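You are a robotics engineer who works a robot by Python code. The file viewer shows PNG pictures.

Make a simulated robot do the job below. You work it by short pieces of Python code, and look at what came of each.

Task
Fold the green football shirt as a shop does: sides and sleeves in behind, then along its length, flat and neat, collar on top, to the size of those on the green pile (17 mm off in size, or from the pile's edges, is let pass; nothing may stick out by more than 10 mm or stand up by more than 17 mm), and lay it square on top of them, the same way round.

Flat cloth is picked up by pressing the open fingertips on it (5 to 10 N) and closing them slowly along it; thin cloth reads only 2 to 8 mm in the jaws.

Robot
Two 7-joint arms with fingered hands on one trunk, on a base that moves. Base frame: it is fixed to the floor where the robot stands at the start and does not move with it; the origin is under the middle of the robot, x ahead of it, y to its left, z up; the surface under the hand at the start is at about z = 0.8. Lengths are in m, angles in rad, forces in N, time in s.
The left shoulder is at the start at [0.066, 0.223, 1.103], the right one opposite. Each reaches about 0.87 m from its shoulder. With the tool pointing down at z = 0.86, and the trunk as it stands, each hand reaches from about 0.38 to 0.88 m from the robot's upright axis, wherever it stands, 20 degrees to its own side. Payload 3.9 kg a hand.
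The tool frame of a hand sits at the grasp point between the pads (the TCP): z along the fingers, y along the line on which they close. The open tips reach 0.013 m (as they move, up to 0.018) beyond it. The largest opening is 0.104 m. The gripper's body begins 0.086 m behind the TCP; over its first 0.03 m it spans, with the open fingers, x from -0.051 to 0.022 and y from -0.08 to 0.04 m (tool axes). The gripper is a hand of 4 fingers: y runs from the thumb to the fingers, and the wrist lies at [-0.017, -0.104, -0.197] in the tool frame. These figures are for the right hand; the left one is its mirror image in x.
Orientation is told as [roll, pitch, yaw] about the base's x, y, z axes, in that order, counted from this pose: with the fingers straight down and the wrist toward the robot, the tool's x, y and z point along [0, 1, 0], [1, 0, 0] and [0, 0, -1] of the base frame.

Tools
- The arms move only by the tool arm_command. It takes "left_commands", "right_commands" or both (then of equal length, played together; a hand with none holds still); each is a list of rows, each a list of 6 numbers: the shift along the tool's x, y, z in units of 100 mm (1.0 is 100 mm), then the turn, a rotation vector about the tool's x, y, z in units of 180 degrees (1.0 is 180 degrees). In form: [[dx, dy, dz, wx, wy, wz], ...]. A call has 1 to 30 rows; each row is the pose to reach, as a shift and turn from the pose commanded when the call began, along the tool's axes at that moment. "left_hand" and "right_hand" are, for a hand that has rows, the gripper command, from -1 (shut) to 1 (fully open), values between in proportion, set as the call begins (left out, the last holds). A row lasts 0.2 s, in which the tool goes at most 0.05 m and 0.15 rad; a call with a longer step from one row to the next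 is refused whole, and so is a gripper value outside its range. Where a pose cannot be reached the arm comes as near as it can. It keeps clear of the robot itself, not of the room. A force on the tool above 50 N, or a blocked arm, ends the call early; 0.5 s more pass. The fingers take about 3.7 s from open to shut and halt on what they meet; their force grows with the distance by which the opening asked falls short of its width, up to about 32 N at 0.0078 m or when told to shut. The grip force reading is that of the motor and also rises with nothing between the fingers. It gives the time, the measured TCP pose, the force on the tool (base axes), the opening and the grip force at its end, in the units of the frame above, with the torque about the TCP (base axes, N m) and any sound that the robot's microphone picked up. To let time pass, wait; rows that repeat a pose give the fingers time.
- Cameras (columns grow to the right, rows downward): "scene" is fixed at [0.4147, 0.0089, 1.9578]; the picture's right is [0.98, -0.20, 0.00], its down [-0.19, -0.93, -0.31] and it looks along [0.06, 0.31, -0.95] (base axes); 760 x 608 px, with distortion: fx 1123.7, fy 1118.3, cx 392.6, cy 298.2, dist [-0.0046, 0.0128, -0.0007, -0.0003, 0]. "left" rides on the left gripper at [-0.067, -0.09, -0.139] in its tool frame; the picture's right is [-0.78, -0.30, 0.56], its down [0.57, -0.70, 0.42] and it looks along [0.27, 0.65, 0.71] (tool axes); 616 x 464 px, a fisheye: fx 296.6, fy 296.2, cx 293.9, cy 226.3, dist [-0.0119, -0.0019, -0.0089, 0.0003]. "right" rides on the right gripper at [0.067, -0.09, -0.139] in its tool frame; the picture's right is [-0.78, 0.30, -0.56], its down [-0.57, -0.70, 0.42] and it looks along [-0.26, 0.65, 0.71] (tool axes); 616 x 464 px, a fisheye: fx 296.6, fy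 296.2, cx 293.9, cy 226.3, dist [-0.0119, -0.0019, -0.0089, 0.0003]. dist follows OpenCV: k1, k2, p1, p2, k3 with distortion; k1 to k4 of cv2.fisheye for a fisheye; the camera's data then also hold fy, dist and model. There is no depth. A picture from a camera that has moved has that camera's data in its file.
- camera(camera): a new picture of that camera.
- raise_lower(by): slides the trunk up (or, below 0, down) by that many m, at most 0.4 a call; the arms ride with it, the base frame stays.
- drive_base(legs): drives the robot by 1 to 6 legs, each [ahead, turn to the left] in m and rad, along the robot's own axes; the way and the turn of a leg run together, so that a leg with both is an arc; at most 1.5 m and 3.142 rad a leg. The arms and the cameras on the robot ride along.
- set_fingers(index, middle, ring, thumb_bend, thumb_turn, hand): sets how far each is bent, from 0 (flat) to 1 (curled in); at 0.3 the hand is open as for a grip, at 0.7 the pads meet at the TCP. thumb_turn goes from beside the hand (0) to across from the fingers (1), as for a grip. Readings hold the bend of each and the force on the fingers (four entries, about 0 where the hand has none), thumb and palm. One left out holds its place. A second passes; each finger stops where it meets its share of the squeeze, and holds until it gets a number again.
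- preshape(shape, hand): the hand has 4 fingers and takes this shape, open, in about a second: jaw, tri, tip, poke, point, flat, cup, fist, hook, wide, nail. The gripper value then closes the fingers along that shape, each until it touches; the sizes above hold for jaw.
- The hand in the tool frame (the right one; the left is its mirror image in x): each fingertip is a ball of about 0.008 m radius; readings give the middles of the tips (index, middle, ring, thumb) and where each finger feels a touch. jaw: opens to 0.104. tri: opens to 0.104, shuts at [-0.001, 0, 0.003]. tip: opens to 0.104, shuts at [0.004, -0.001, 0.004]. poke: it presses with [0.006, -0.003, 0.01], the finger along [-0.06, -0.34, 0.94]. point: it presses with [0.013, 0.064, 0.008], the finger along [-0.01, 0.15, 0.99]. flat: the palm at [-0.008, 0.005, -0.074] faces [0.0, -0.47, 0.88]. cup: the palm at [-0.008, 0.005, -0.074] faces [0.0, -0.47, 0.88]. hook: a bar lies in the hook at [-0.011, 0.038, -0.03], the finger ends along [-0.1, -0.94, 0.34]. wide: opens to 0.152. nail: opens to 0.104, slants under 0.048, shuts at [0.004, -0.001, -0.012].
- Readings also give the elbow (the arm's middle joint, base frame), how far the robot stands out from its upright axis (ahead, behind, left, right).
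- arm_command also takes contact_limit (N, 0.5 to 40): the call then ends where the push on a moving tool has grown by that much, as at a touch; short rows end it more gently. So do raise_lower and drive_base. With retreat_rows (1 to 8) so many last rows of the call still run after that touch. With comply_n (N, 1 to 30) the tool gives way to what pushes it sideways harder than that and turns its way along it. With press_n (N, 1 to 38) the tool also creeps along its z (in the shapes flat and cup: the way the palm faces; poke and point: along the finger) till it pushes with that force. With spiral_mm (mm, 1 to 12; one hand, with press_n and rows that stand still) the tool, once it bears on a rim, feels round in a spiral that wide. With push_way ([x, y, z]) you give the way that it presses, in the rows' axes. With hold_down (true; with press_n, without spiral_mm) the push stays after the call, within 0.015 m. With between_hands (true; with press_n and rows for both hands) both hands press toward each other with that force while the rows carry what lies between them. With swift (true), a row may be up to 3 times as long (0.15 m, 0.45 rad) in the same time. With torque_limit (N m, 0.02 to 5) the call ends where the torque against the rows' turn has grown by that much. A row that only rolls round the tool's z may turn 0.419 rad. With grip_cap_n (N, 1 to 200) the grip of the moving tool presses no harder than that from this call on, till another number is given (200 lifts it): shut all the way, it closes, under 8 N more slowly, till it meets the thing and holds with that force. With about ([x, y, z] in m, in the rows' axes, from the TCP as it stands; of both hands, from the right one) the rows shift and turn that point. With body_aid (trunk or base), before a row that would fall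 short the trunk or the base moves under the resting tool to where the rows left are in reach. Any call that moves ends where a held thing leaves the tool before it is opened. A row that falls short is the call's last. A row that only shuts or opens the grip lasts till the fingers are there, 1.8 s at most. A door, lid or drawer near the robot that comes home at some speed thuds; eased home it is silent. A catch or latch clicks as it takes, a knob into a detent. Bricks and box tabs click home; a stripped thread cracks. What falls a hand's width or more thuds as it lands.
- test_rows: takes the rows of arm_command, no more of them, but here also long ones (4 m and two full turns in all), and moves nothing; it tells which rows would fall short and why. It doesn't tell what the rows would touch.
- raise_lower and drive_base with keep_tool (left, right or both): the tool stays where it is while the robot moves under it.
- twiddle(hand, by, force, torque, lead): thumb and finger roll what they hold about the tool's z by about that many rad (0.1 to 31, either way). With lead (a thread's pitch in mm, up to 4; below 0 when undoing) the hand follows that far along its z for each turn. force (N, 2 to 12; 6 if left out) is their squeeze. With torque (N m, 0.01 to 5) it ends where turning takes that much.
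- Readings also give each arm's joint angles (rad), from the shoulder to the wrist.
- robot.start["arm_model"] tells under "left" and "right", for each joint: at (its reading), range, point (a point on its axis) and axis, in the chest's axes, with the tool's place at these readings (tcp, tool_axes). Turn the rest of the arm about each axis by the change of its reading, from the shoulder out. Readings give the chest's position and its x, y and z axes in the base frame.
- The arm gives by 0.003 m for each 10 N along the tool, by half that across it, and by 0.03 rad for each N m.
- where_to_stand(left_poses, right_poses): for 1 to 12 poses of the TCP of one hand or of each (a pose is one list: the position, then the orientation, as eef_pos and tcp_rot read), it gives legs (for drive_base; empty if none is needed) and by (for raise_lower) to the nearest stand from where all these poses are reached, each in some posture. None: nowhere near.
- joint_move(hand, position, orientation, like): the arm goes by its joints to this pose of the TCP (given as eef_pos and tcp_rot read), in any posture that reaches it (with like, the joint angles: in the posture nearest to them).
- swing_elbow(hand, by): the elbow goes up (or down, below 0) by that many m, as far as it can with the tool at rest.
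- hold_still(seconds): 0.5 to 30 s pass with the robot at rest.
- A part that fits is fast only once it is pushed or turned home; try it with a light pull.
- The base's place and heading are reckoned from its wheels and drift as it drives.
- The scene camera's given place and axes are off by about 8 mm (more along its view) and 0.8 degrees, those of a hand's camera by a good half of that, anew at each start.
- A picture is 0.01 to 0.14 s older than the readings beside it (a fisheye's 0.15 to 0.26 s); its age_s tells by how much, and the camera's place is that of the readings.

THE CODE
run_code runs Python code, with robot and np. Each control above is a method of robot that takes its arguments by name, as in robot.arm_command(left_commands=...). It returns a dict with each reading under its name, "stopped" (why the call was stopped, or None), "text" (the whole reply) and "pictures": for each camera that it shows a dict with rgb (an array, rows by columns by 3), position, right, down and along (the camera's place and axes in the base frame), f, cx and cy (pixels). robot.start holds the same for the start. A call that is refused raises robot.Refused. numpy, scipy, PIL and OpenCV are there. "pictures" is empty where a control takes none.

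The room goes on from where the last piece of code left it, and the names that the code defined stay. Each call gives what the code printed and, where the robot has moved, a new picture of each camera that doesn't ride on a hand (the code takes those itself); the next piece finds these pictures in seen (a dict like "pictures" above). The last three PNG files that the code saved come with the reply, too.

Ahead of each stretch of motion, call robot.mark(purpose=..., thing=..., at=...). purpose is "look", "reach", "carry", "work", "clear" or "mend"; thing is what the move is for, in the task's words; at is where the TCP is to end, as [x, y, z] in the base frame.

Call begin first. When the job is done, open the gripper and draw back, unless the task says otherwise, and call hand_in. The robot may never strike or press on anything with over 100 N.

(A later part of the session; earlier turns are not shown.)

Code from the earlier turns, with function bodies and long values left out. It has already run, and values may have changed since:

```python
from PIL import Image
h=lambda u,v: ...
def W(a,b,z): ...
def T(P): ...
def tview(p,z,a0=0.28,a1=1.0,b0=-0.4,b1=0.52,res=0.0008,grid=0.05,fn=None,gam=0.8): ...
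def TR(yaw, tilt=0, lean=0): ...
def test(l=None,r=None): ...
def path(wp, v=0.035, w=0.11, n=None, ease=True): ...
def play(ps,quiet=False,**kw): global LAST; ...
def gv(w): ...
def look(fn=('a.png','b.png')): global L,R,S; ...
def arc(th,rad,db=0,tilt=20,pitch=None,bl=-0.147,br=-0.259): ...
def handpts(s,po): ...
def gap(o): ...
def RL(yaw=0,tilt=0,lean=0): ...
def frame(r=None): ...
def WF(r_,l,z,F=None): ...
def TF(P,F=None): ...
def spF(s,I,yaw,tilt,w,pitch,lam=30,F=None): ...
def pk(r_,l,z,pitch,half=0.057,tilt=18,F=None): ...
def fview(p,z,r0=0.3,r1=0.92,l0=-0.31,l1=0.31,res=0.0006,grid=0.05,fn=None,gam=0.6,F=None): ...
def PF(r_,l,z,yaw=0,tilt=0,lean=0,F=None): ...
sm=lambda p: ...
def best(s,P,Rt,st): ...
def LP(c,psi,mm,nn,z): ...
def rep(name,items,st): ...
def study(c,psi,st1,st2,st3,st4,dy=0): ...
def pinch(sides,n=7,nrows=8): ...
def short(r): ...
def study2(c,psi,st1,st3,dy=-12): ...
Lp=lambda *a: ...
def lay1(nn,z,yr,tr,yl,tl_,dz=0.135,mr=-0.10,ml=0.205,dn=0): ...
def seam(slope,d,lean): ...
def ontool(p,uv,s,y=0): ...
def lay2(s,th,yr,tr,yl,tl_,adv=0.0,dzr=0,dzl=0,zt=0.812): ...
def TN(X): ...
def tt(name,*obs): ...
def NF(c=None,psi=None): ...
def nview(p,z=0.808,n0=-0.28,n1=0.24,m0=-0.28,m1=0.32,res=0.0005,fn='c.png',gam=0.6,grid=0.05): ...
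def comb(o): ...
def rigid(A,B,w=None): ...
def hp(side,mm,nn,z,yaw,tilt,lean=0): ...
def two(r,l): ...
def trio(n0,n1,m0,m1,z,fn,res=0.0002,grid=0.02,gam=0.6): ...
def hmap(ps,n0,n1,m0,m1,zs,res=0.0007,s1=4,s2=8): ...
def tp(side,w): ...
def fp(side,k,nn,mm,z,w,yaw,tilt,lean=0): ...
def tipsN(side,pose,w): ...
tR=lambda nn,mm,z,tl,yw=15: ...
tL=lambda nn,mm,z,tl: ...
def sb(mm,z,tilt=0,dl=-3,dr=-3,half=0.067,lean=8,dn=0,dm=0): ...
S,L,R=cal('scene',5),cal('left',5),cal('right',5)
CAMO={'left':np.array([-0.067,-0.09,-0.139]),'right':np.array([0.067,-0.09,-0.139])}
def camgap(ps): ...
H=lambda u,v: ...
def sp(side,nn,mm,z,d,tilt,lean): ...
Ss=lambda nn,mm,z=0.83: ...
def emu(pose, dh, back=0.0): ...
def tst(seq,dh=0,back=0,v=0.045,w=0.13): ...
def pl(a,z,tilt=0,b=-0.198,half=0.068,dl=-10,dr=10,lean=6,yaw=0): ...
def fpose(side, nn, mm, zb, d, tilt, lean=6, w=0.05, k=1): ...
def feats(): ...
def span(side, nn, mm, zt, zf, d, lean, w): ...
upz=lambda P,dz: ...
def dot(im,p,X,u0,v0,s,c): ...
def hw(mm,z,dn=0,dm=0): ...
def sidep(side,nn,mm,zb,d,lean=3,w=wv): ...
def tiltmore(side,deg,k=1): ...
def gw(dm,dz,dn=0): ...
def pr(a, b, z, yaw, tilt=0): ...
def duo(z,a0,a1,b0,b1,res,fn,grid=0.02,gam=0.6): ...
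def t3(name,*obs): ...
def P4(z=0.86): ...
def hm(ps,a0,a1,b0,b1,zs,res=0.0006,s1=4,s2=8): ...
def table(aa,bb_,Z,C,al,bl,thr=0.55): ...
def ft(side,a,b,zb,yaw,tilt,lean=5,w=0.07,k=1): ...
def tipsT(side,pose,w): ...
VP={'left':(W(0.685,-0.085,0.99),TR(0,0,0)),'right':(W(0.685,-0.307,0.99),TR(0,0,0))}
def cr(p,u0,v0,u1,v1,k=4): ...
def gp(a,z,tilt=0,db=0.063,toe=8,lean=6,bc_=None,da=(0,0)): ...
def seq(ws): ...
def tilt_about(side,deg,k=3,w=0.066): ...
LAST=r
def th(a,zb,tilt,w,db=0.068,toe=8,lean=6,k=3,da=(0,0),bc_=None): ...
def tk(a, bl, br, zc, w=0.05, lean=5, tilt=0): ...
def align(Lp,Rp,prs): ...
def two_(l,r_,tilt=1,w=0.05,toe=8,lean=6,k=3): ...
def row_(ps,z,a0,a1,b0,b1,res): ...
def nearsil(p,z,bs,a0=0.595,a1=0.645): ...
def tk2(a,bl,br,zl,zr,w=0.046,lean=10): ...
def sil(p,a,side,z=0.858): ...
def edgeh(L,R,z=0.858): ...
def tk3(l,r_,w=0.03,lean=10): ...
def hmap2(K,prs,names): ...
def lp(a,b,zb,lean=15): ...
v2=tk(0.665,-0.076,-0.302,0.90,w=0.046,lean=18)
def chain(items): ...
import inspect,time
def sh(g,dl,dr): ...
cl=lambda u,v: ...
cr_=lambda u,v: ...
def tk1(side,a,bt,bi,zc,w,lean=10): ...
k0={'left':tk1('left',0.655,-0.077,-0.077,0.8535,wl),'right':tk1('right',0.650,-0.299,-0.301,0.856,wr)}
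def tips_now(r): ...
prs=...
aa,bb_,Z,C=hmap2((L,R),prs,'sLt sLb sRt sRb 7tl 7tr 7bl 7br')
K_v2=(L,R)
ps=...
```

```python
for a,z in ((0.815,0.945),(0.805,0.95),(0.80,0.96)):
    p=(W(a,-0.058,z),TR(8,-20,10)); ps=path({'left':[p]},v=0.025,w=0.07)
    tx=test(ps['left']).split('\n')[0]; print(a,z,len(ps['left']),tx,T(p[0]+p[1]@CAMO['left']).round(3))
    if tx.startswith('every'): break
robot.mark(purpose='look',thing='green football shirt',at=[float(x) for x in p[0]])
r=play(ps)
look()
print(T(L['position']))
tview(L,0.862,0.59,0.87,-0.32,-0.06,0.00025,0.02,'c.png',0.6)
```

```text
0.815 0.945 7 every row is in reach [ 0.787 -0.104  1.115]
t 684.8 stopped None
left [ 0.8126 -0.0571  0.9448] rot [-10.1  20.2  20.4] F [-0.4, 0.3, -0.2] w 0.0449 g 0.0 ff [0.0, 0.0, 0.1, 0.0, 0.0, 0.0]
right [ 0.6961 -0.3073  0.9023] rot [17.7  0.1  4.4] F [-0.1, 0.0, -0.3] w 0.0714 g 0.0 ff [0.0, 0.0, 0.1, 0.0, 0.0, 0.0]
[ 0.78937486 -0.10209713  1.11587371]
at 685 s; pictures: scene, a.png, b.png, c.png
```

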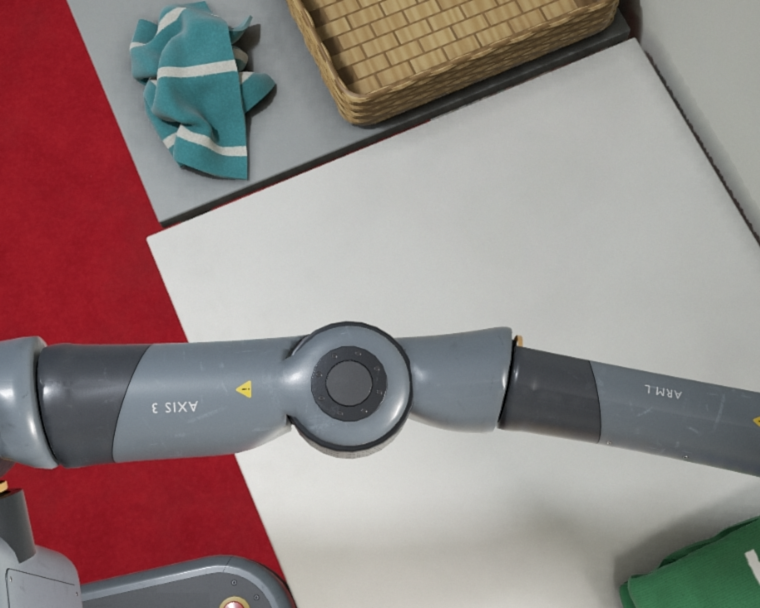

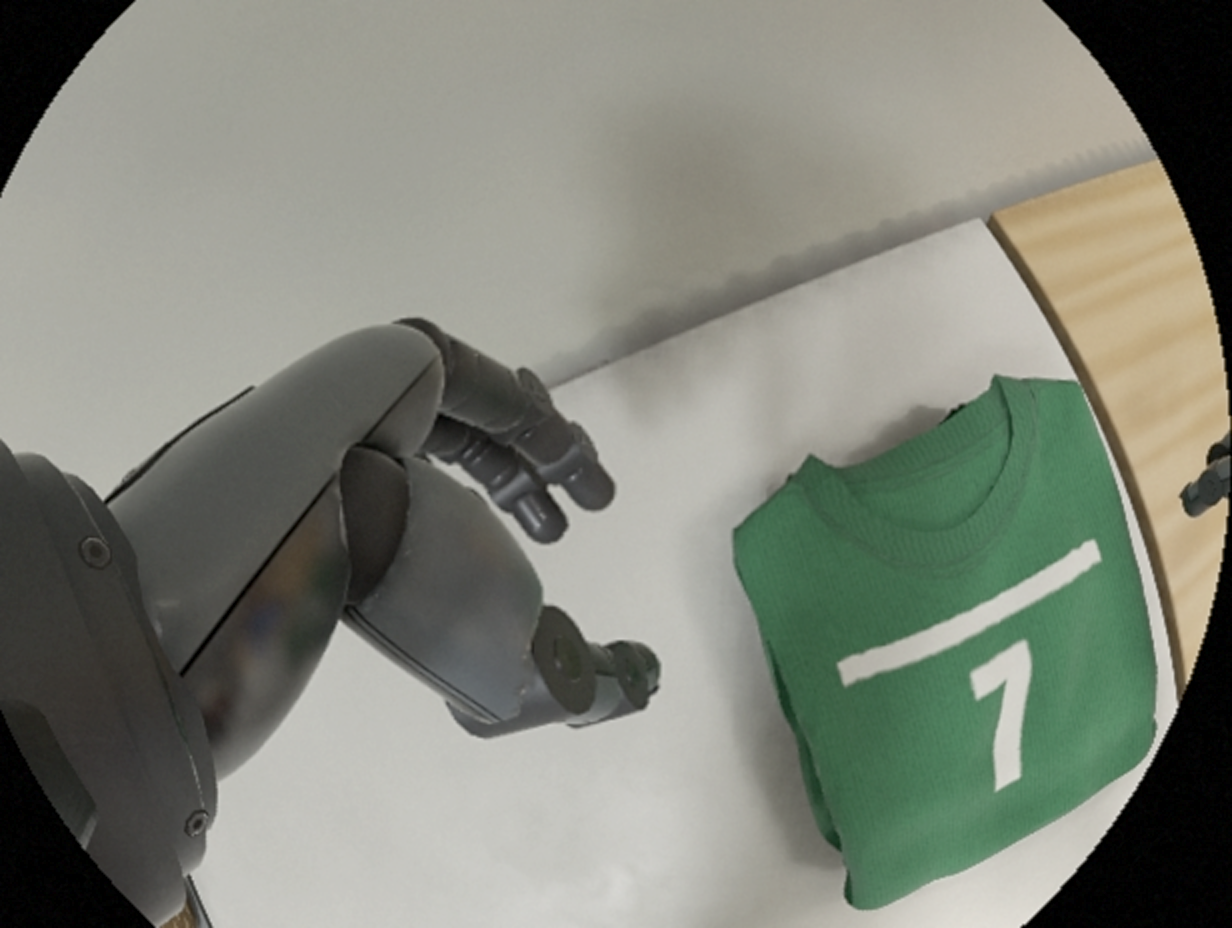

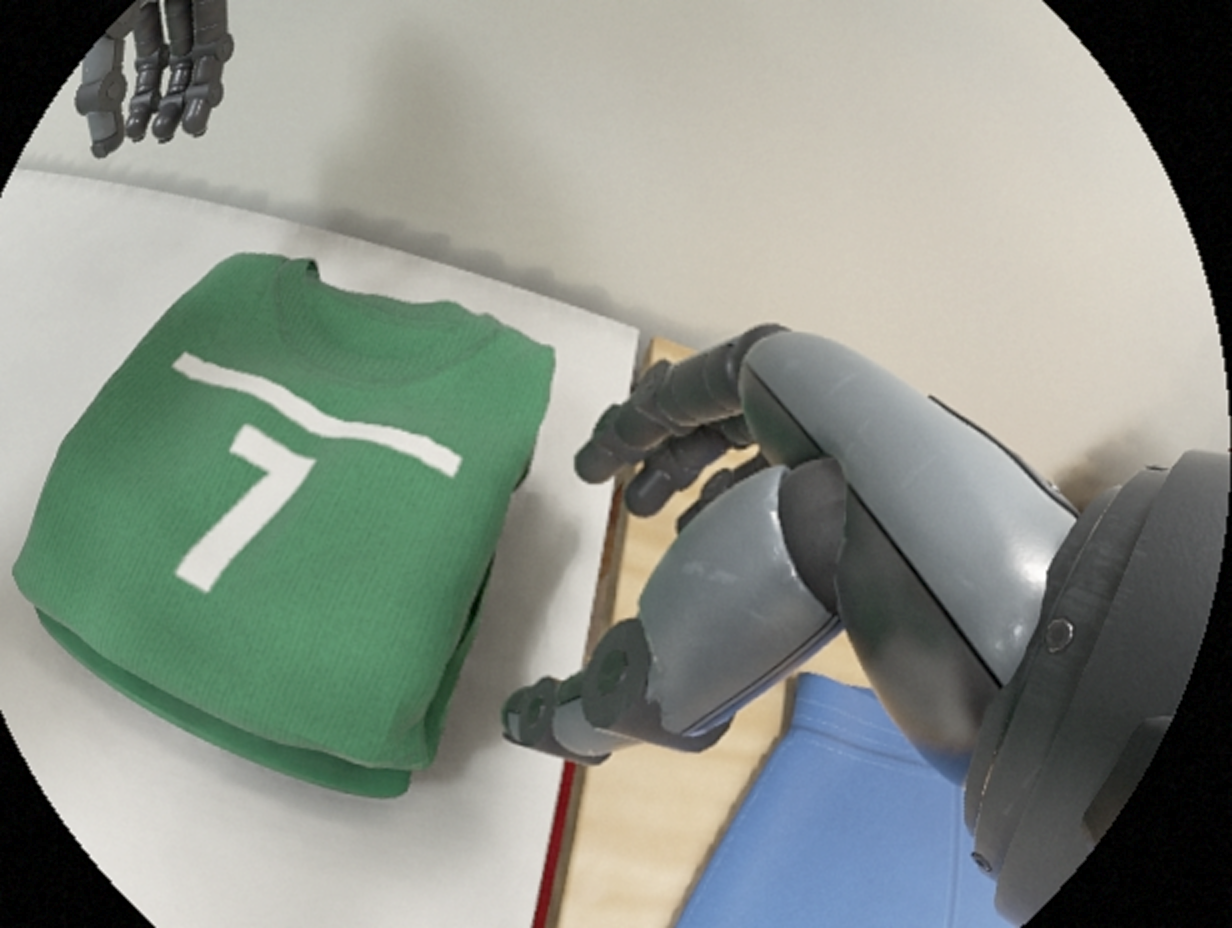

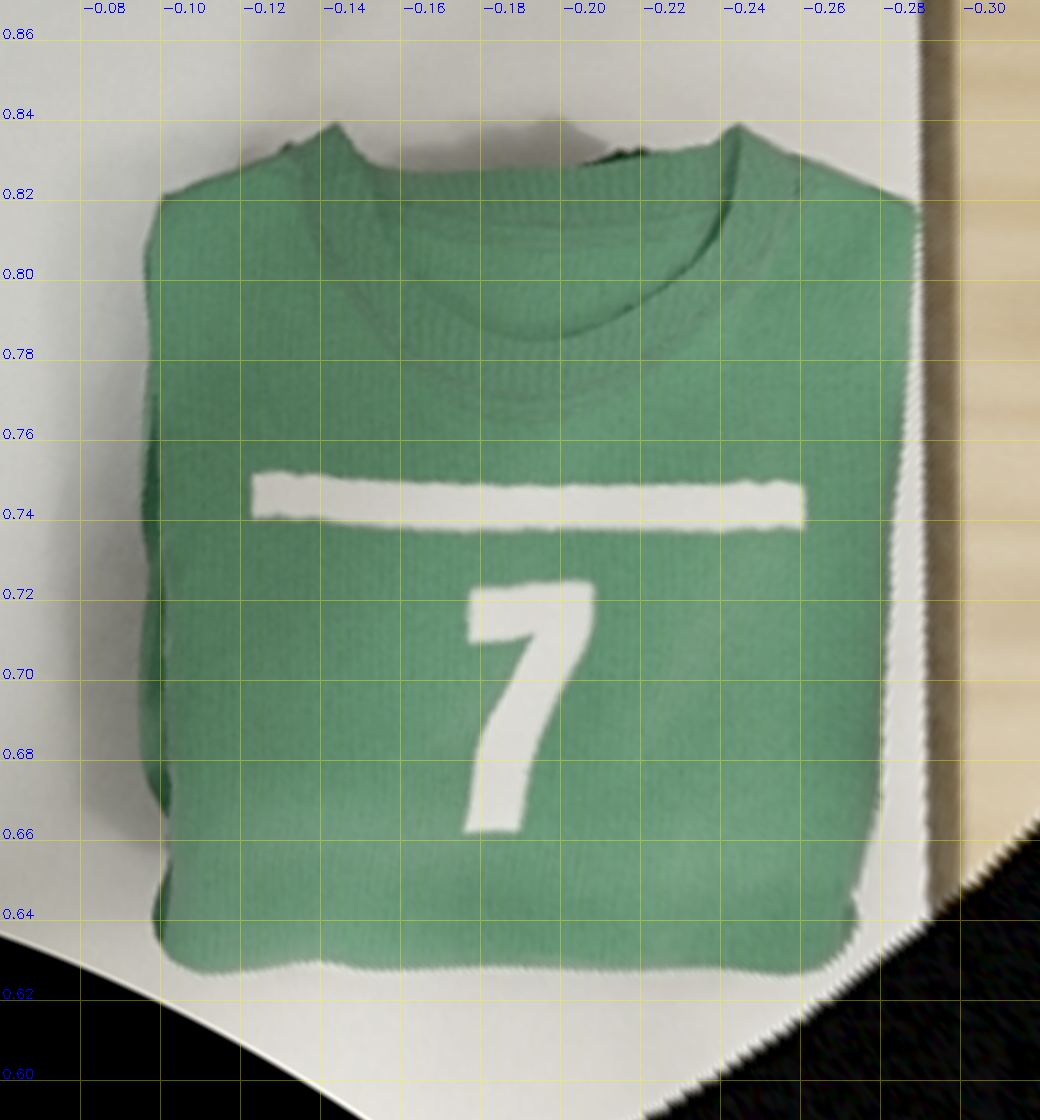

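```python
K_top=L
wr=0.024
def tk2(a,bt,zc,w,lean,tilt):
    X=tp('left',w); d=X[0,1]-X[3,1]; yw=np.degrees(np.arctan2(-X[0,0]+X[3,0],d))
    return ft('right',a,bt,zc-0.008,-yw,tilt,lean,w,3)
for lean,tilt in ((3,6),(5,8)):
    n0,n1=tk2(0.764,-0.299,0.858,wr,lean,tilt),tk2(0.764,-0.279,0.858,wr,lean,tilt)
    ps=path({'right':[upz(n0,0.022),n0,n1]},n=16)
    print(lean,tilt,tipsT('right',n1,wr).tolist(),test(None,ps['right']).split('\n')[0],T(n1[0]+n1[1]@CAMO['right']).round(3))
```

```text
3 6 [[0.805, -0.279, 0.862], [0.802, -0.298, 0.86], [0.797, -0.318, 0.863], [0.764, -0.279, 0.858]] every row is in reach [ 0.693 -0.204  0.995]
5 8 [[0.805, -0.279, 0.863], [0.802, -0.298, 0.862], [0.797, -0.318, 0.864], [0.764, -0.279, 0.858]] every row is in reach [ 0.687 -0.208  0.994]
at 685 s; pictures: scene
```

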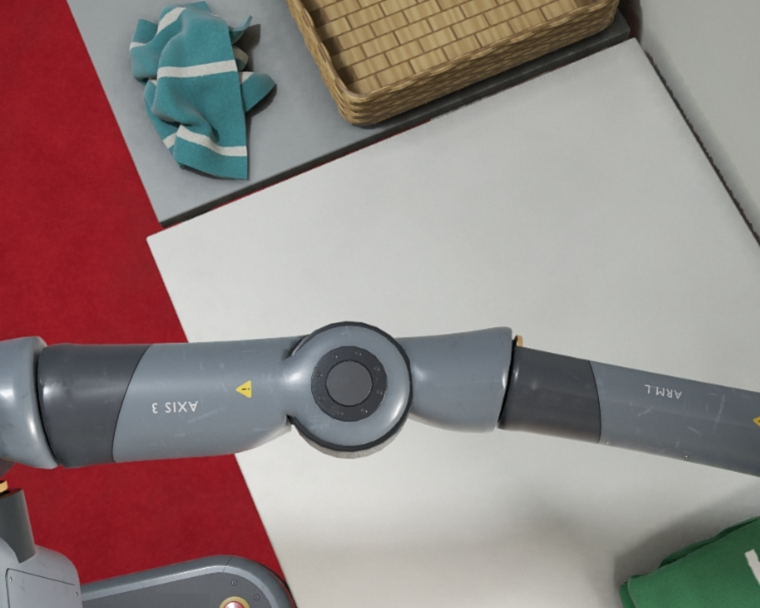

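```python
n0,n1=tk2(0.764,-0.299,0.858,wr,4,7),tk2(0.764,-0.283,0.858,wr,4,7)
ps=chain([([{'right':upz(n0,0.022)},{'right':n0}],dict(n=9)),([{'right':n1}],dict(n=5))])
print(test(None,ps['right']))
robot.mark(purpose='work',thing='green football shirt',at=[float(x) for x in n1[0]])
r=play(ps,right_hand=gv(wr)); tips_now(r)
look()
Image.fromarray(np.hstack([np.asarray(tview(p,0.864,0.60,0.86,-0.32,-0.07,0.0003,0.02,None,0.6)) for p in (K_top,L)])).save('c.png')
```

```text
every row is in reach
right fingertips at the last pose, as now bent (base frame): [[0.87, -0.098, 0.866], [0.872, -0.12, 0.864], [0.871, -0.142, 0.866], [0.783, -0.111, 0.855]]
t 687.8 stopped None
left [ 0.8128 -0.0576  0.9447] rot [-10.   20.1  20.5] F [-0.2, 0.4, 0.1] w 0.0449 g 0.0 ff [0.0, 0.0, 0.1, 0.1, 0.0, 0.0]
right [ 0.7839 -0.288   0.8634] rot [ 3.8 -7.   1.3] F [0.1, -0.2, 0.1] w 0.0237 g 0.0 ff [0.0, 0.1, 0.1, 0.0, 0.0, 0.0]
left [[0.8415, -0.0639, 0.9328], [0.8384, -0.0437, 0.9284], [0.8344, -0.0229, 0.928], [0.7831, -0.0628, 0.9525]]
right [[0.8042, -0.2837, 0.8614], [0.8008, -0.3025, 0.8614], [0.7979, -0.3221, 0.8637], [0.7643, -0.2836, 0.8573]]
at 688 s; pictures: scene, a.png, b.png, c.png
```

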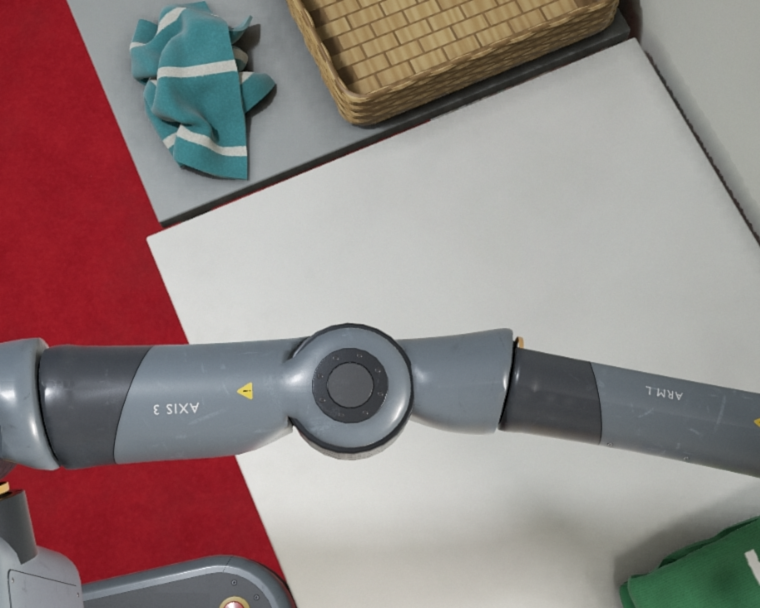

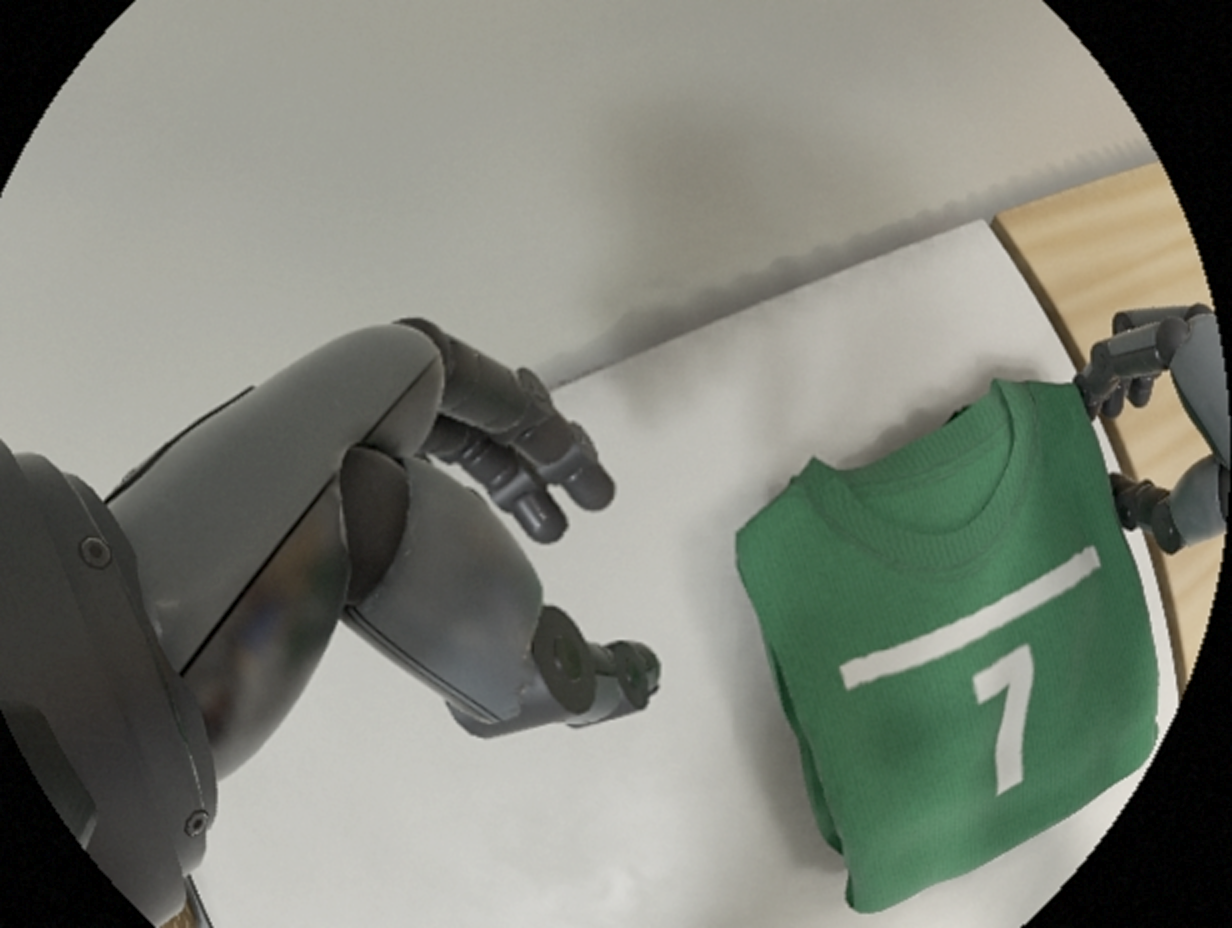

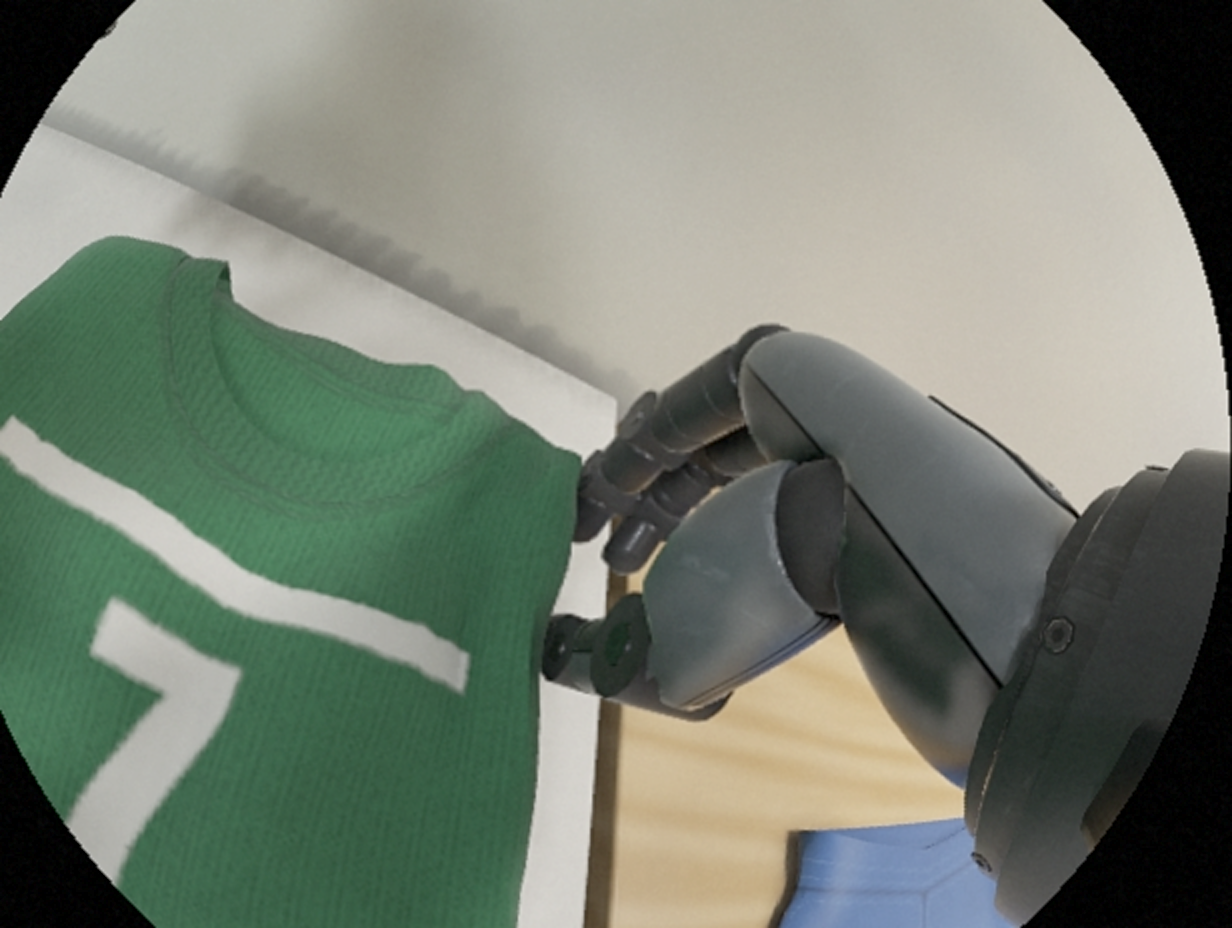

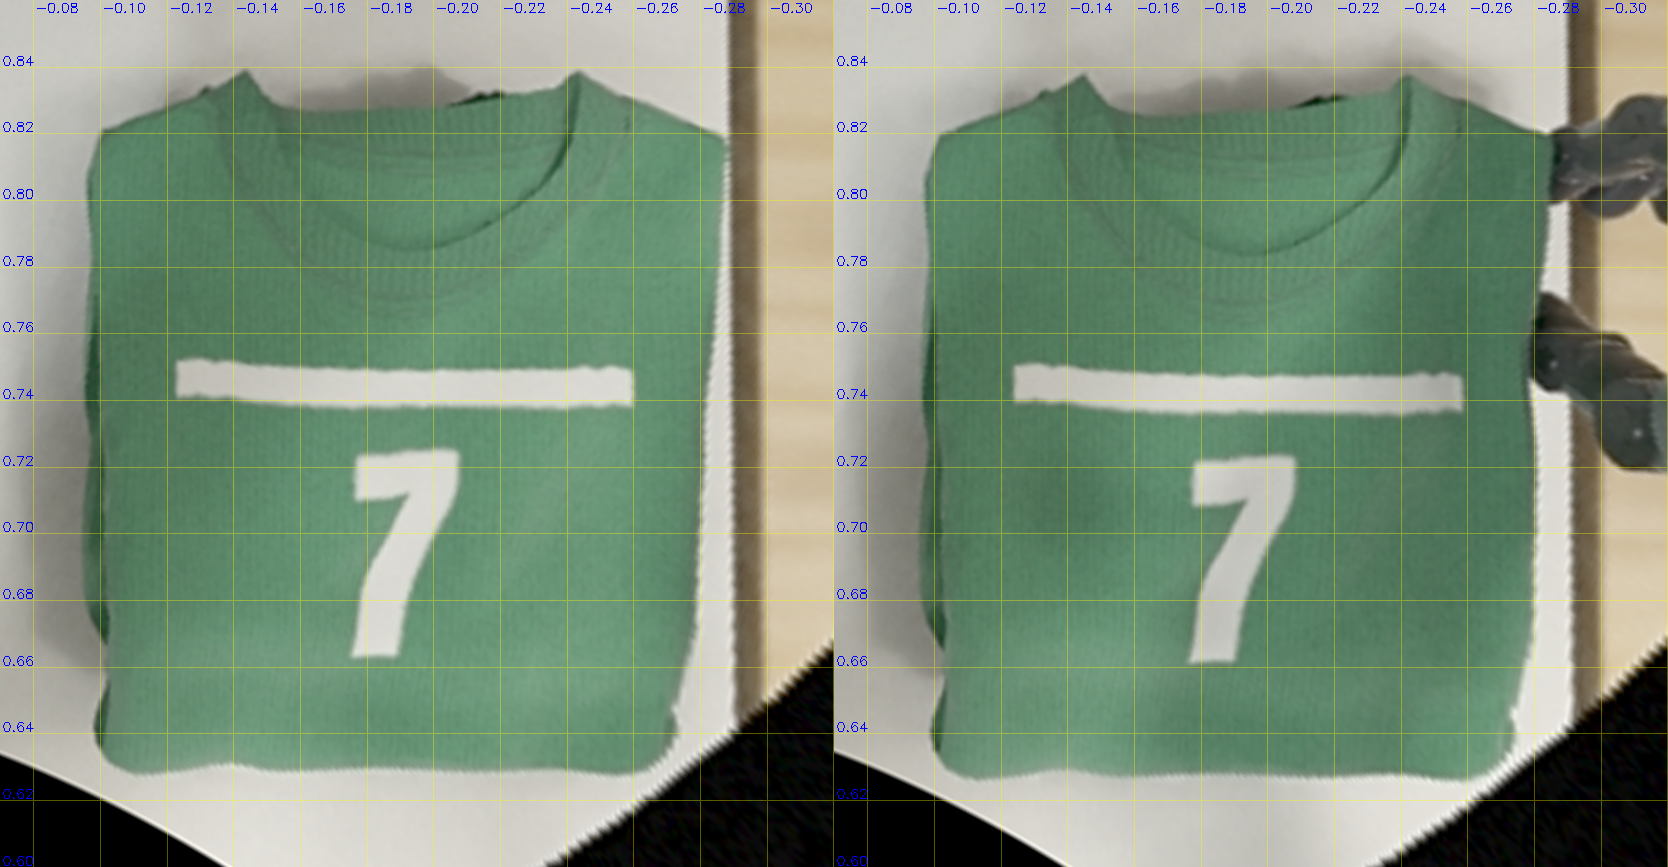

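```python
n2=tk2(0.764,-0.2765,0.8585,wr,4,7)
ps=chain([([{'right':n2}],dict(n=4))])
r=play(ps); tips_now(r)
look(); Lp=L
robot.mark(purpose='clear',thing='green football shirt',at=[float(x) for x in v2['right'][0]])
ps=chain([([{'right':n0}],dict(n=6)),([{'right':upz(n0,0.03)},{'right':v2['right']}],dict(n=8))])
print(test(None,ps['right']).split('\n')[0])
r=play(ps)
look()
Image.fromarray(np.hstack([np.asarray(tview(p,0.864,0.60,0.86,-0.32,-0.07,0.0004,0.02,None,0.6)) for p in (Lp,L,R)])).save('c.png')
for a in np.arange(0.64,0.82,0.02): print('%.2f L %.4f R %.4f  (R before %.4f) right sil from L: %.4f (before %.4f)'%(a,sil(L,a,'l'),sil(R,a,'r'),sil(K_v2[1],a,'r'),sil(L,a,'r'),sil(K_top,a,'r')))
```

```text
t 688.8 stopped None
left [ 0.8129 -0.0575  0.9447] rot [-10.   20.1  20.5] F [-0.2, 0.4, 0.1] w 0.0449 g 0.0 ff [0.0, 0.0, 0.1, 0.1, 0.0, 0.0]
right [ 0.7838 -0.2809  0.8644] rot [ 3.8 -7.   1.3] F [0.1, -0.2, -0.1] w 0.0237 g 0.1 ff [0.0, 0.0, 0.1, 0.0, 0.1, 0.0]
left [[0.8415, -0.0638, 0.9328], [0.8384, -0.0436, 0.9284], [0.8344, -0.0228, 0.928], [0.7831, -0.0627, 0.9525]]
right [[0.804, -0.2766, 0.8624], [0.8006, -0.2954, 0.8624], [0.7978, -0.315, 0.8647], [0.7641, -0.2765, 0.8583]]
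every row is in reach
t 692.3 stopped None
left [ 0.8129 -0.0579  0.9443] rot [-10.   20.1  20.5] F [-0.2, 0.5, 0.3] w 0.0449 g 0.1 ff [0.1, 0.0, 0.1, 0.1, 0.1, 0.0]
right [ 0.6959 -0.308   0.9027] rot [18.2  0.   4.1] F [0.2, 0.0, -0.4] w 0.0237 g 0.1 ff [0.1, 0.0, 0.1, 0.1, 0.0, 0.0]
0.64 L -0.0994 R -0.2796  (R before -0.2798) right sil from L: -0.2766 (before -0.2758)
0.66 L -0.1032 R -0.2798  (R before -0.2994) right sil from L: -0.2804 (before -0.2792)
0.68 L -0.0960 R -0.2814  (R before -0.2814) right sil from L: -0.2826 (before -0.2820)
0.70 L -0.0954 R -0.2814  (R before -0.2812) right sil from L: -0.2836 (before -0.2828)
0.72 L -0.0976 R -0.2816  (R before -0.2804) right sil from L: -0.2846 (before -0.2842)
0.74 L -0.0956 R -0.2808  (R before -0.2806) right sil from L: -0.2856 (before -0.2850)
0.76 L -0.0966 R -0.2788  (R before -0.2840) right sil from L: -0.2854 (before -0.2878)
0.78 L -0.0982 R -0.2806  (R before -0.2836) right sil from L: -0.2874 (before -0.2894)
0.80 L -0.0972 R -0.2804  (R before -0.2846) right sil from L: -0.2878 (before -0.2902)
at 692 s; pictures: scene, a.png, b.png, c.png
```

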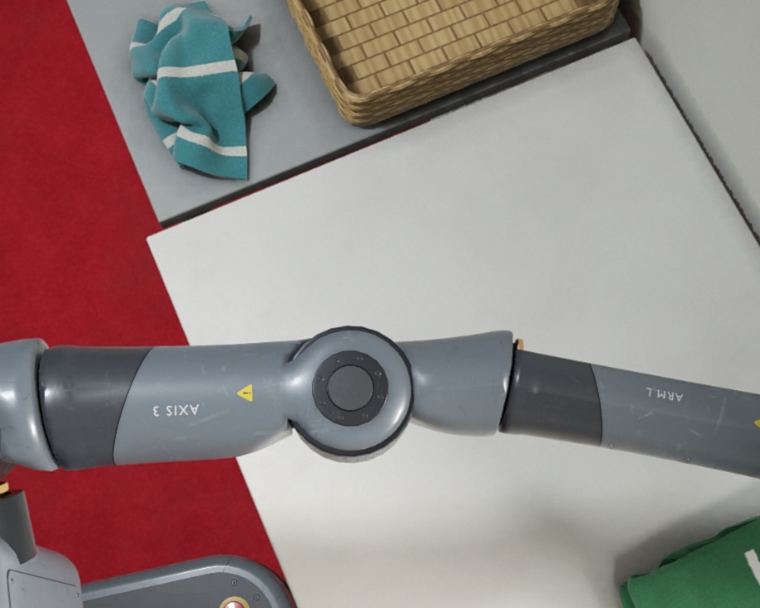

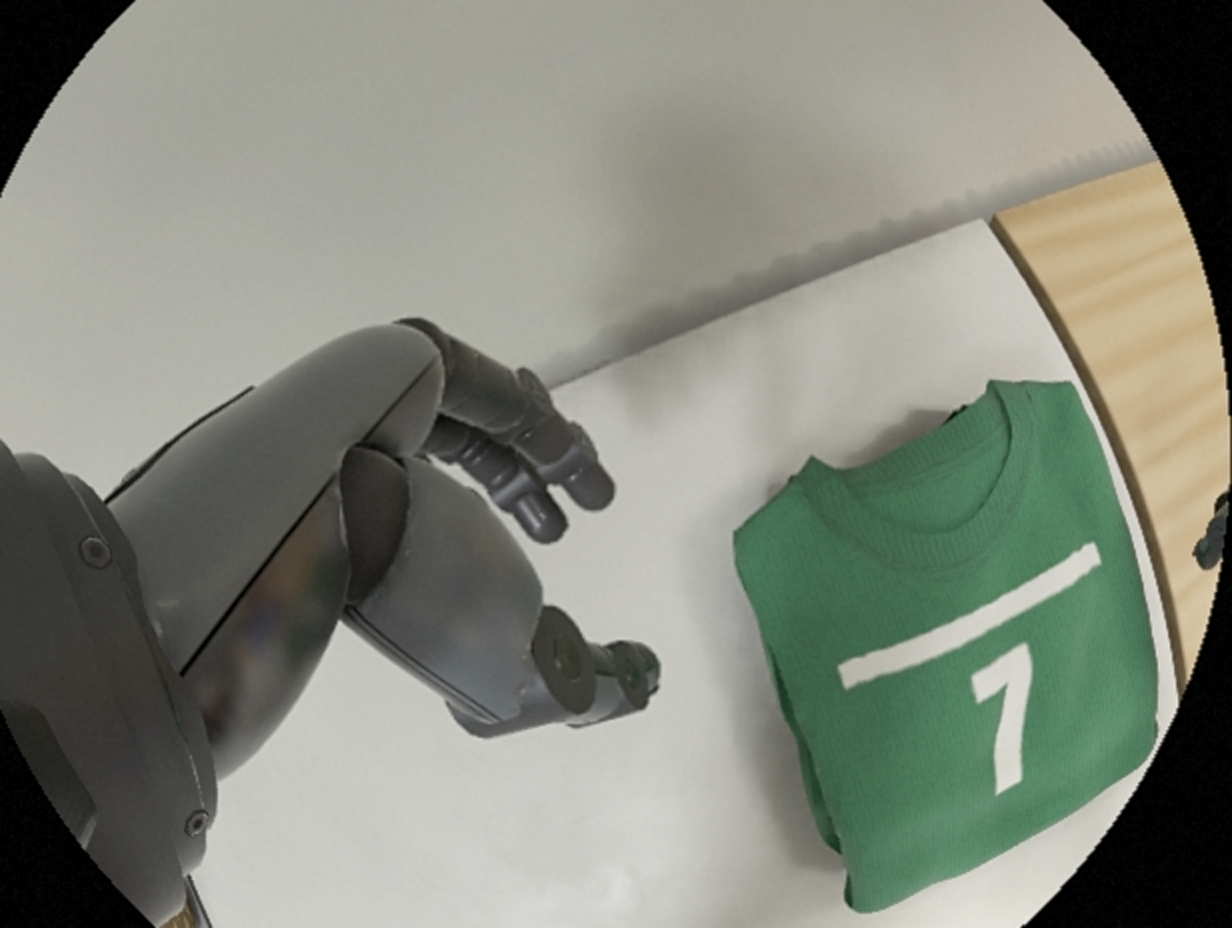

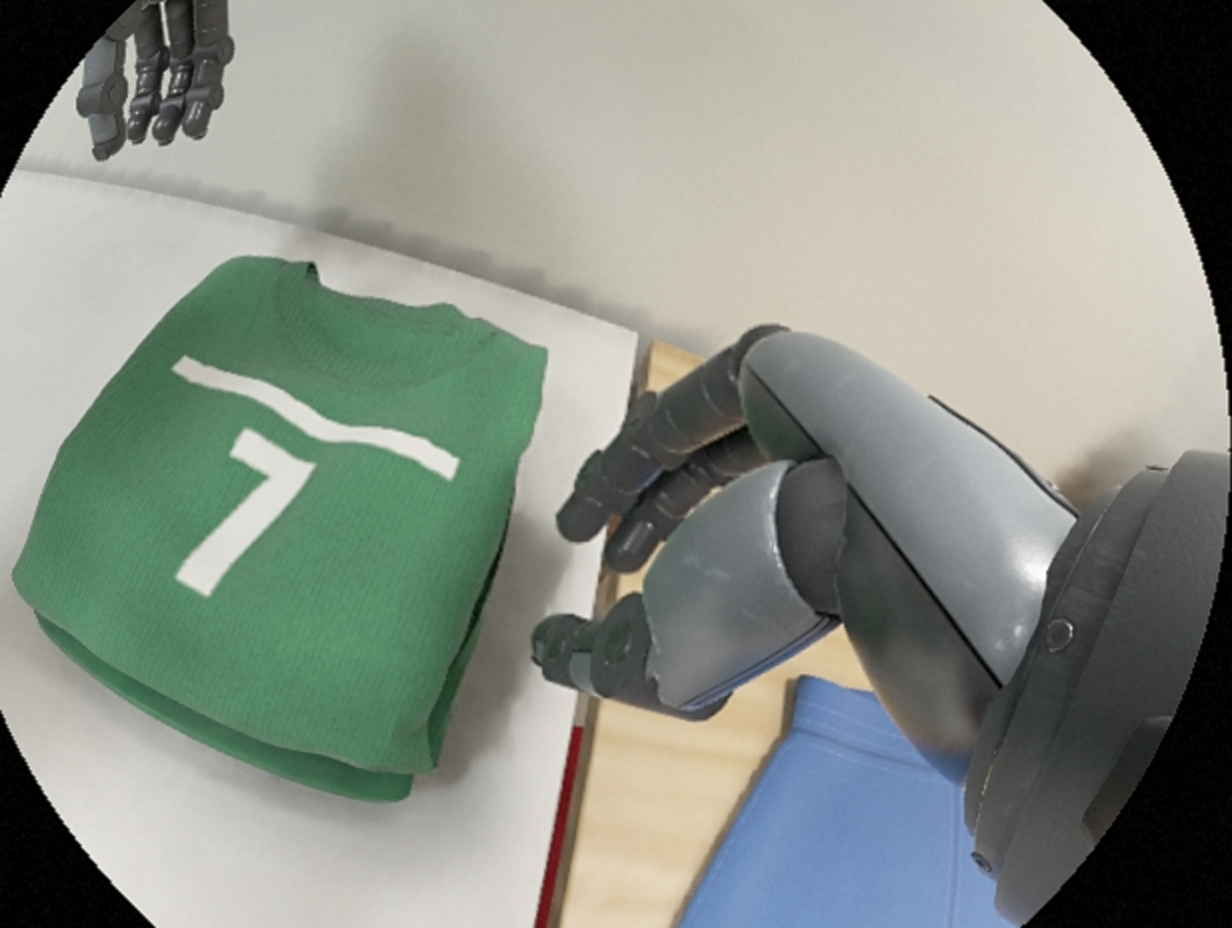

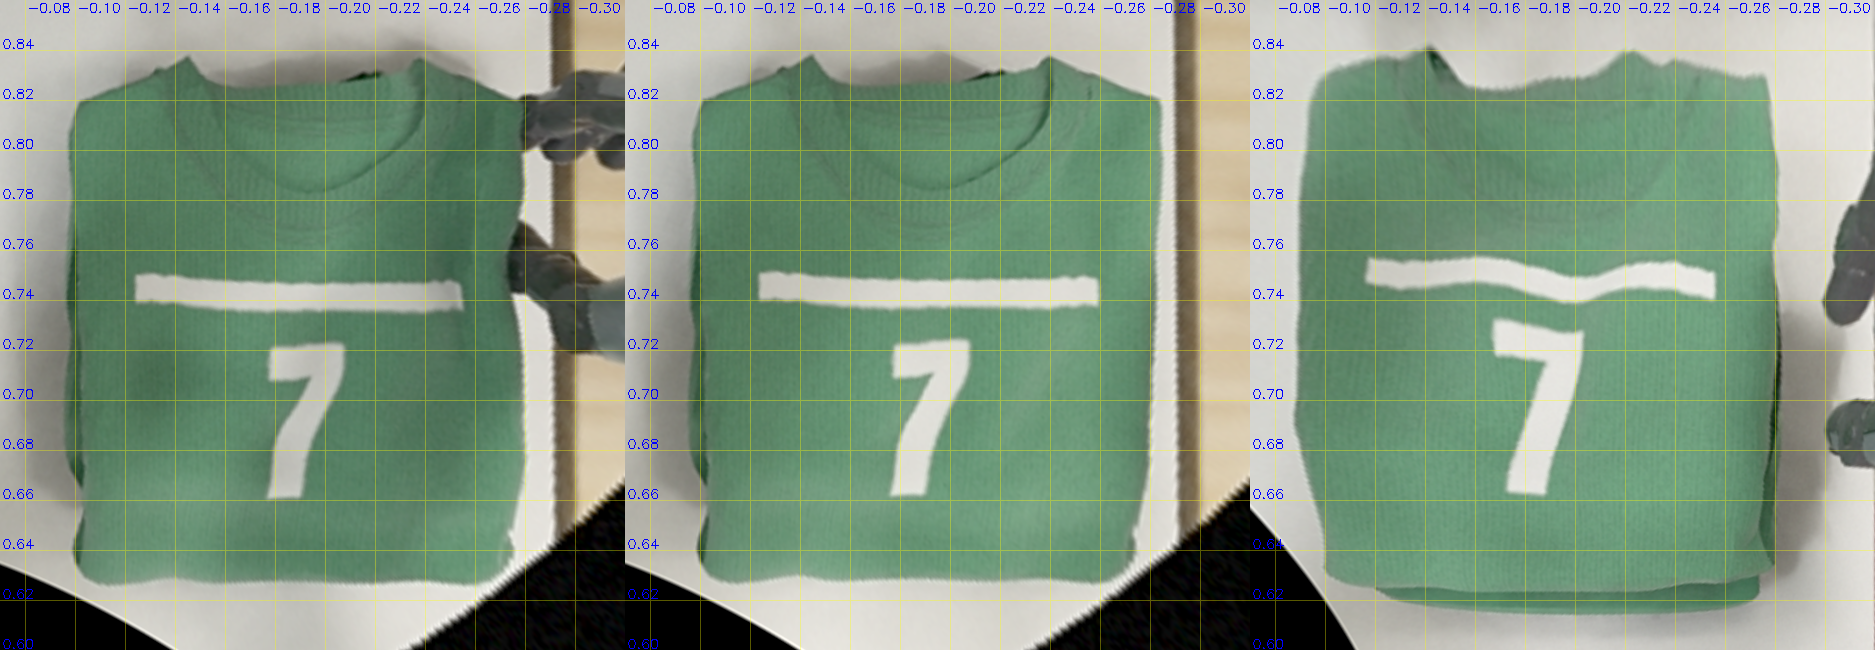

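```python
Image.fromarray(np.vstack([cr(L,355,180,555,280,8),cr(R,95,115,295,215,8)])).save('a.png')
prs=[(h(838,665),h(184,355)),(h(846,689),h(172,371)),(h(1092,542),h(459,461)),(h(1101,562),h(453,481)),(h(972,675),h(245,427)),(h(1028,643),h(316,464)),(h(998,796),h(175,578)),(h(1021,784),h(208,597))]
R2=align(L,R,prs)
for (l,r_),n in zip(prs,'sLt sLb sRt sRb 7tl 7tr 7bl 7br'.split()): t3(n,(L,l),(R,r_))
for n,l,r_ in (('tipL',(812,456),(314,262)),('tipR',(992,379),(476,318)),('shR',(1072,381),(547,349))):
    t3(n,(L,h(*l)),(R,h(*r_)))
```

```text
[-0.0009 -0.007  -0.0005] [-0.25  0.3   0.14 -0.15 -0.26 -0.06 -0.56  0.85 -0.04 -0.03 -0.09]
sLt [ 0.7518 -0.1231  0.871 ] [0.0003 0.0003]
sLb [ 0.7413 -0.1234  0.8714] [0. 0.]
sRt [ 0.7489 -0.2564  0.866 ] [0.0003 0.0003]
sRb [ 0.7385 -0.2571  0.8671] [0.0004 0.0004]
7tl [ 0.7252 -0.1744  0.8763] [0.0003 0.0003]
7tr [ 0.7243 -0.2057  0.8699] [0.0002 0.0002]
7bl [ 0.6626 -0.1754  0.8684] [0.0004 0.0004]
7br [ 0.6615 -0.1887  0.8659] [0.0003 0.0003]
tipL [ 0.8376 -0.1447  0.8668] [0.0005 0.0005]
tipR [ 0.8361 -0.2388  0.8648] [0.0018 0.0018]
shR [ 0.8184 -0.2763  0.8744] [0.0006 0.0006]
at 692 s; pictures: a.png
```

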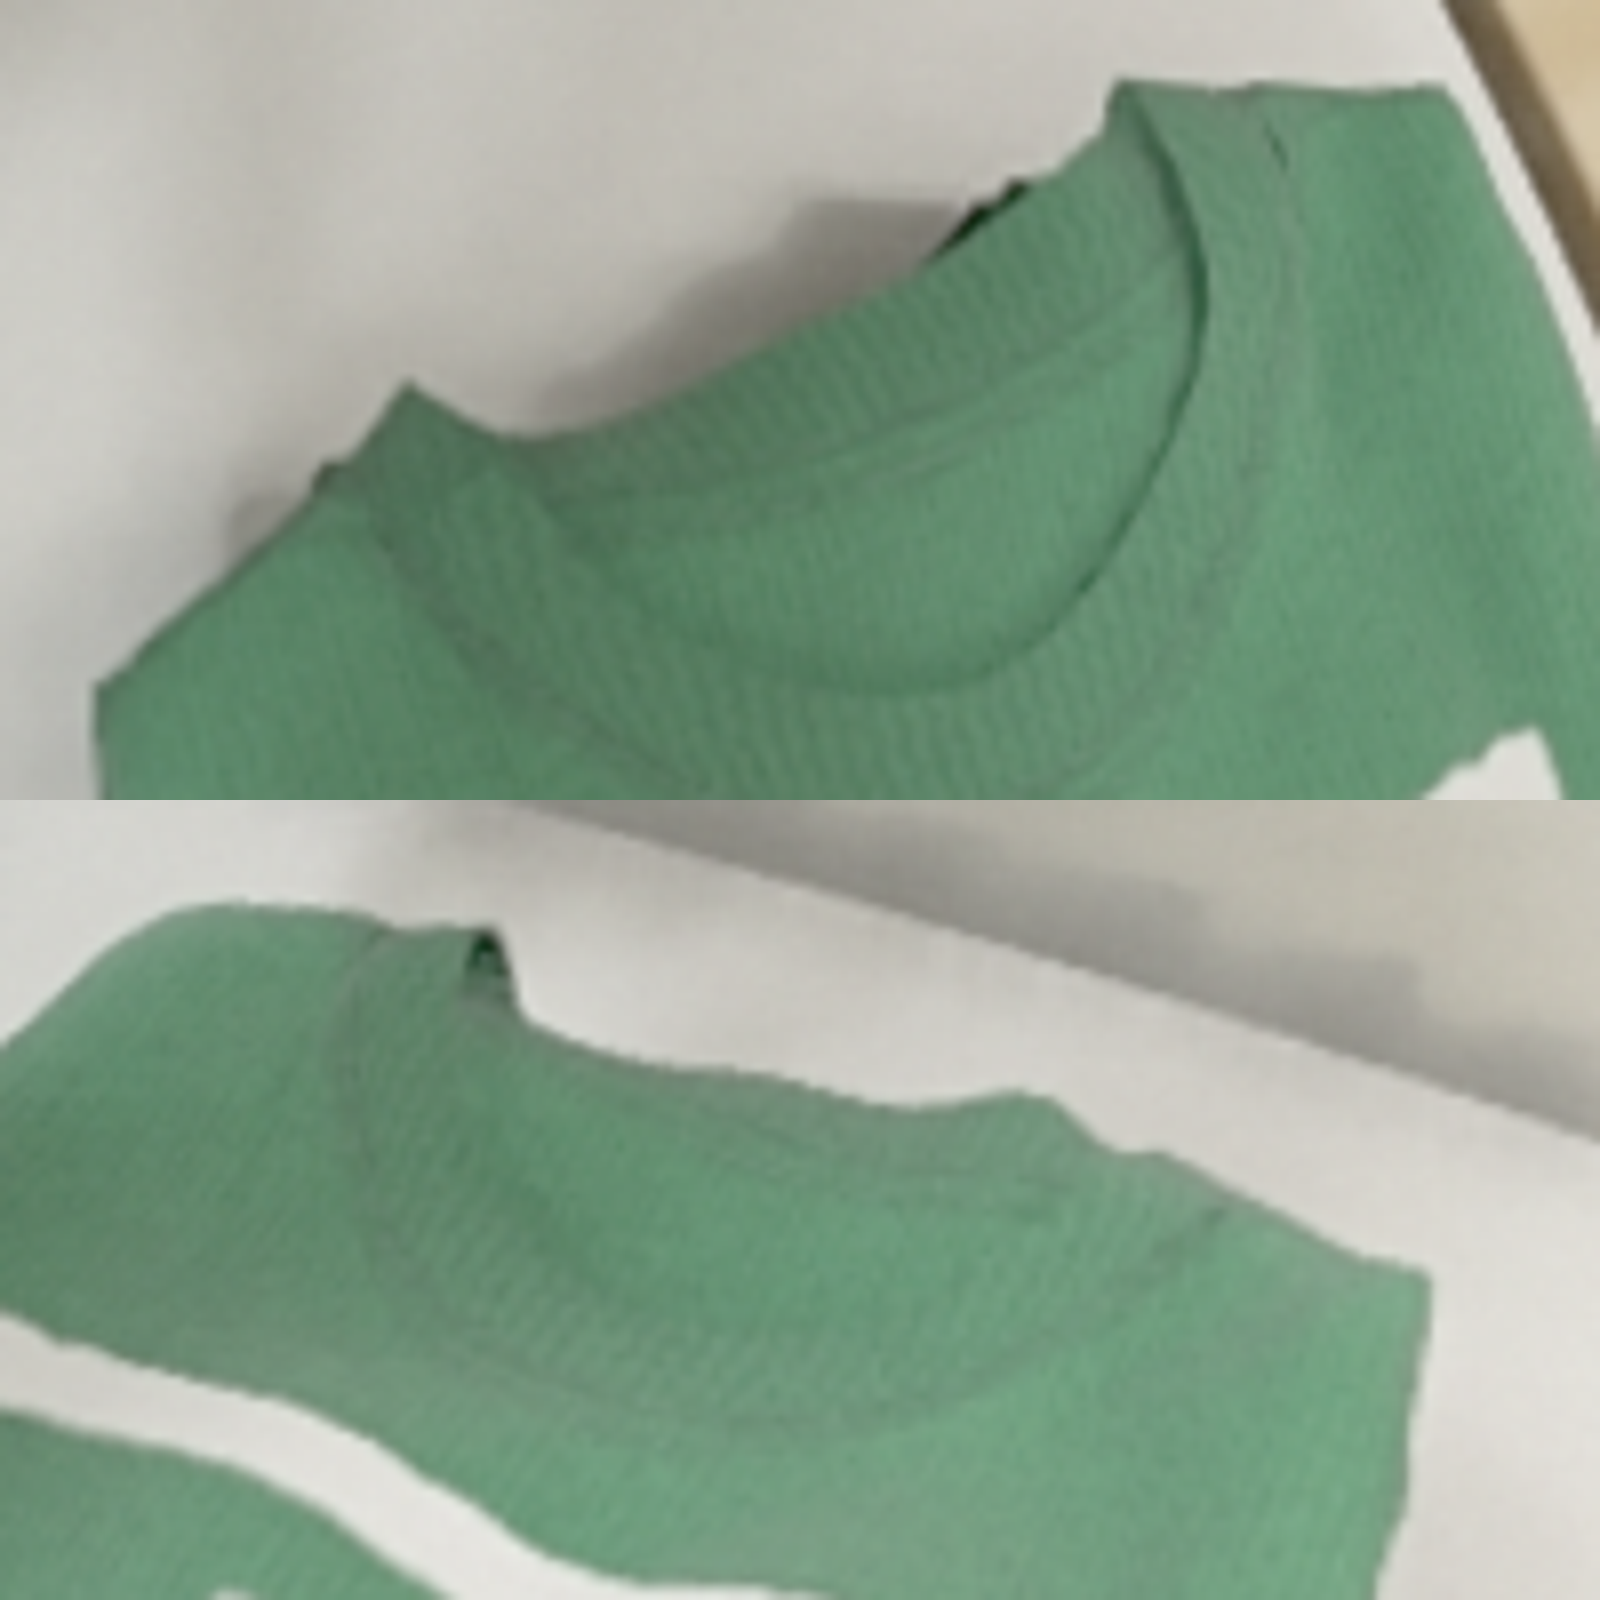

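```python
K_end=(L,R)
fin={'left':(W(0.56,-0.02,1.0),TR(0,0,8)),'right':(W(0.56,-0.34,1.0),TR(0,0,-8))}
mid={'left':(W(0.72,-0.045,0.985),TR(5,-12,9)),'right':(W(0.665,-0.318,0.96),TR(-5,0,-14))}
ps=path(seq([mid,fin]),v=0.03,w=0.07)
print(len(ps['left']),test(ps['left'],ps['right']).split('\n')[0],min(camgap(ps)))
robot.mark(purpose='clear',thing='green football shirt',at=[float(x) for x in fin['left'][0]])
r=play(ps,left_hand=1,right_hand=1)
look(); La,Ra=L,R
time.sleep(3.0)
```

```text
12 every row is in reach 0.205
t 695.2 stopped None
left [ 0.5599 -0.0202  1.0008] rot [-8.   0.1 12.7] F [0.2, 0.4, 0.1] w 0.0953 g 0.2 ff [0.0, 0.1, 0.0, 0.0, 0.1, 0.0]
right [ 0.5596 -0.3403  1.0005] rot [ 8.2  0.1 12.6] F [0.2, 0.4, -0.1] w 0.103 g 0.0 ff [0.1, 0.0, 0.1, 0.1, 0.0, 0.0]
at 697 s; pictures: scene, a.png, b.png
```

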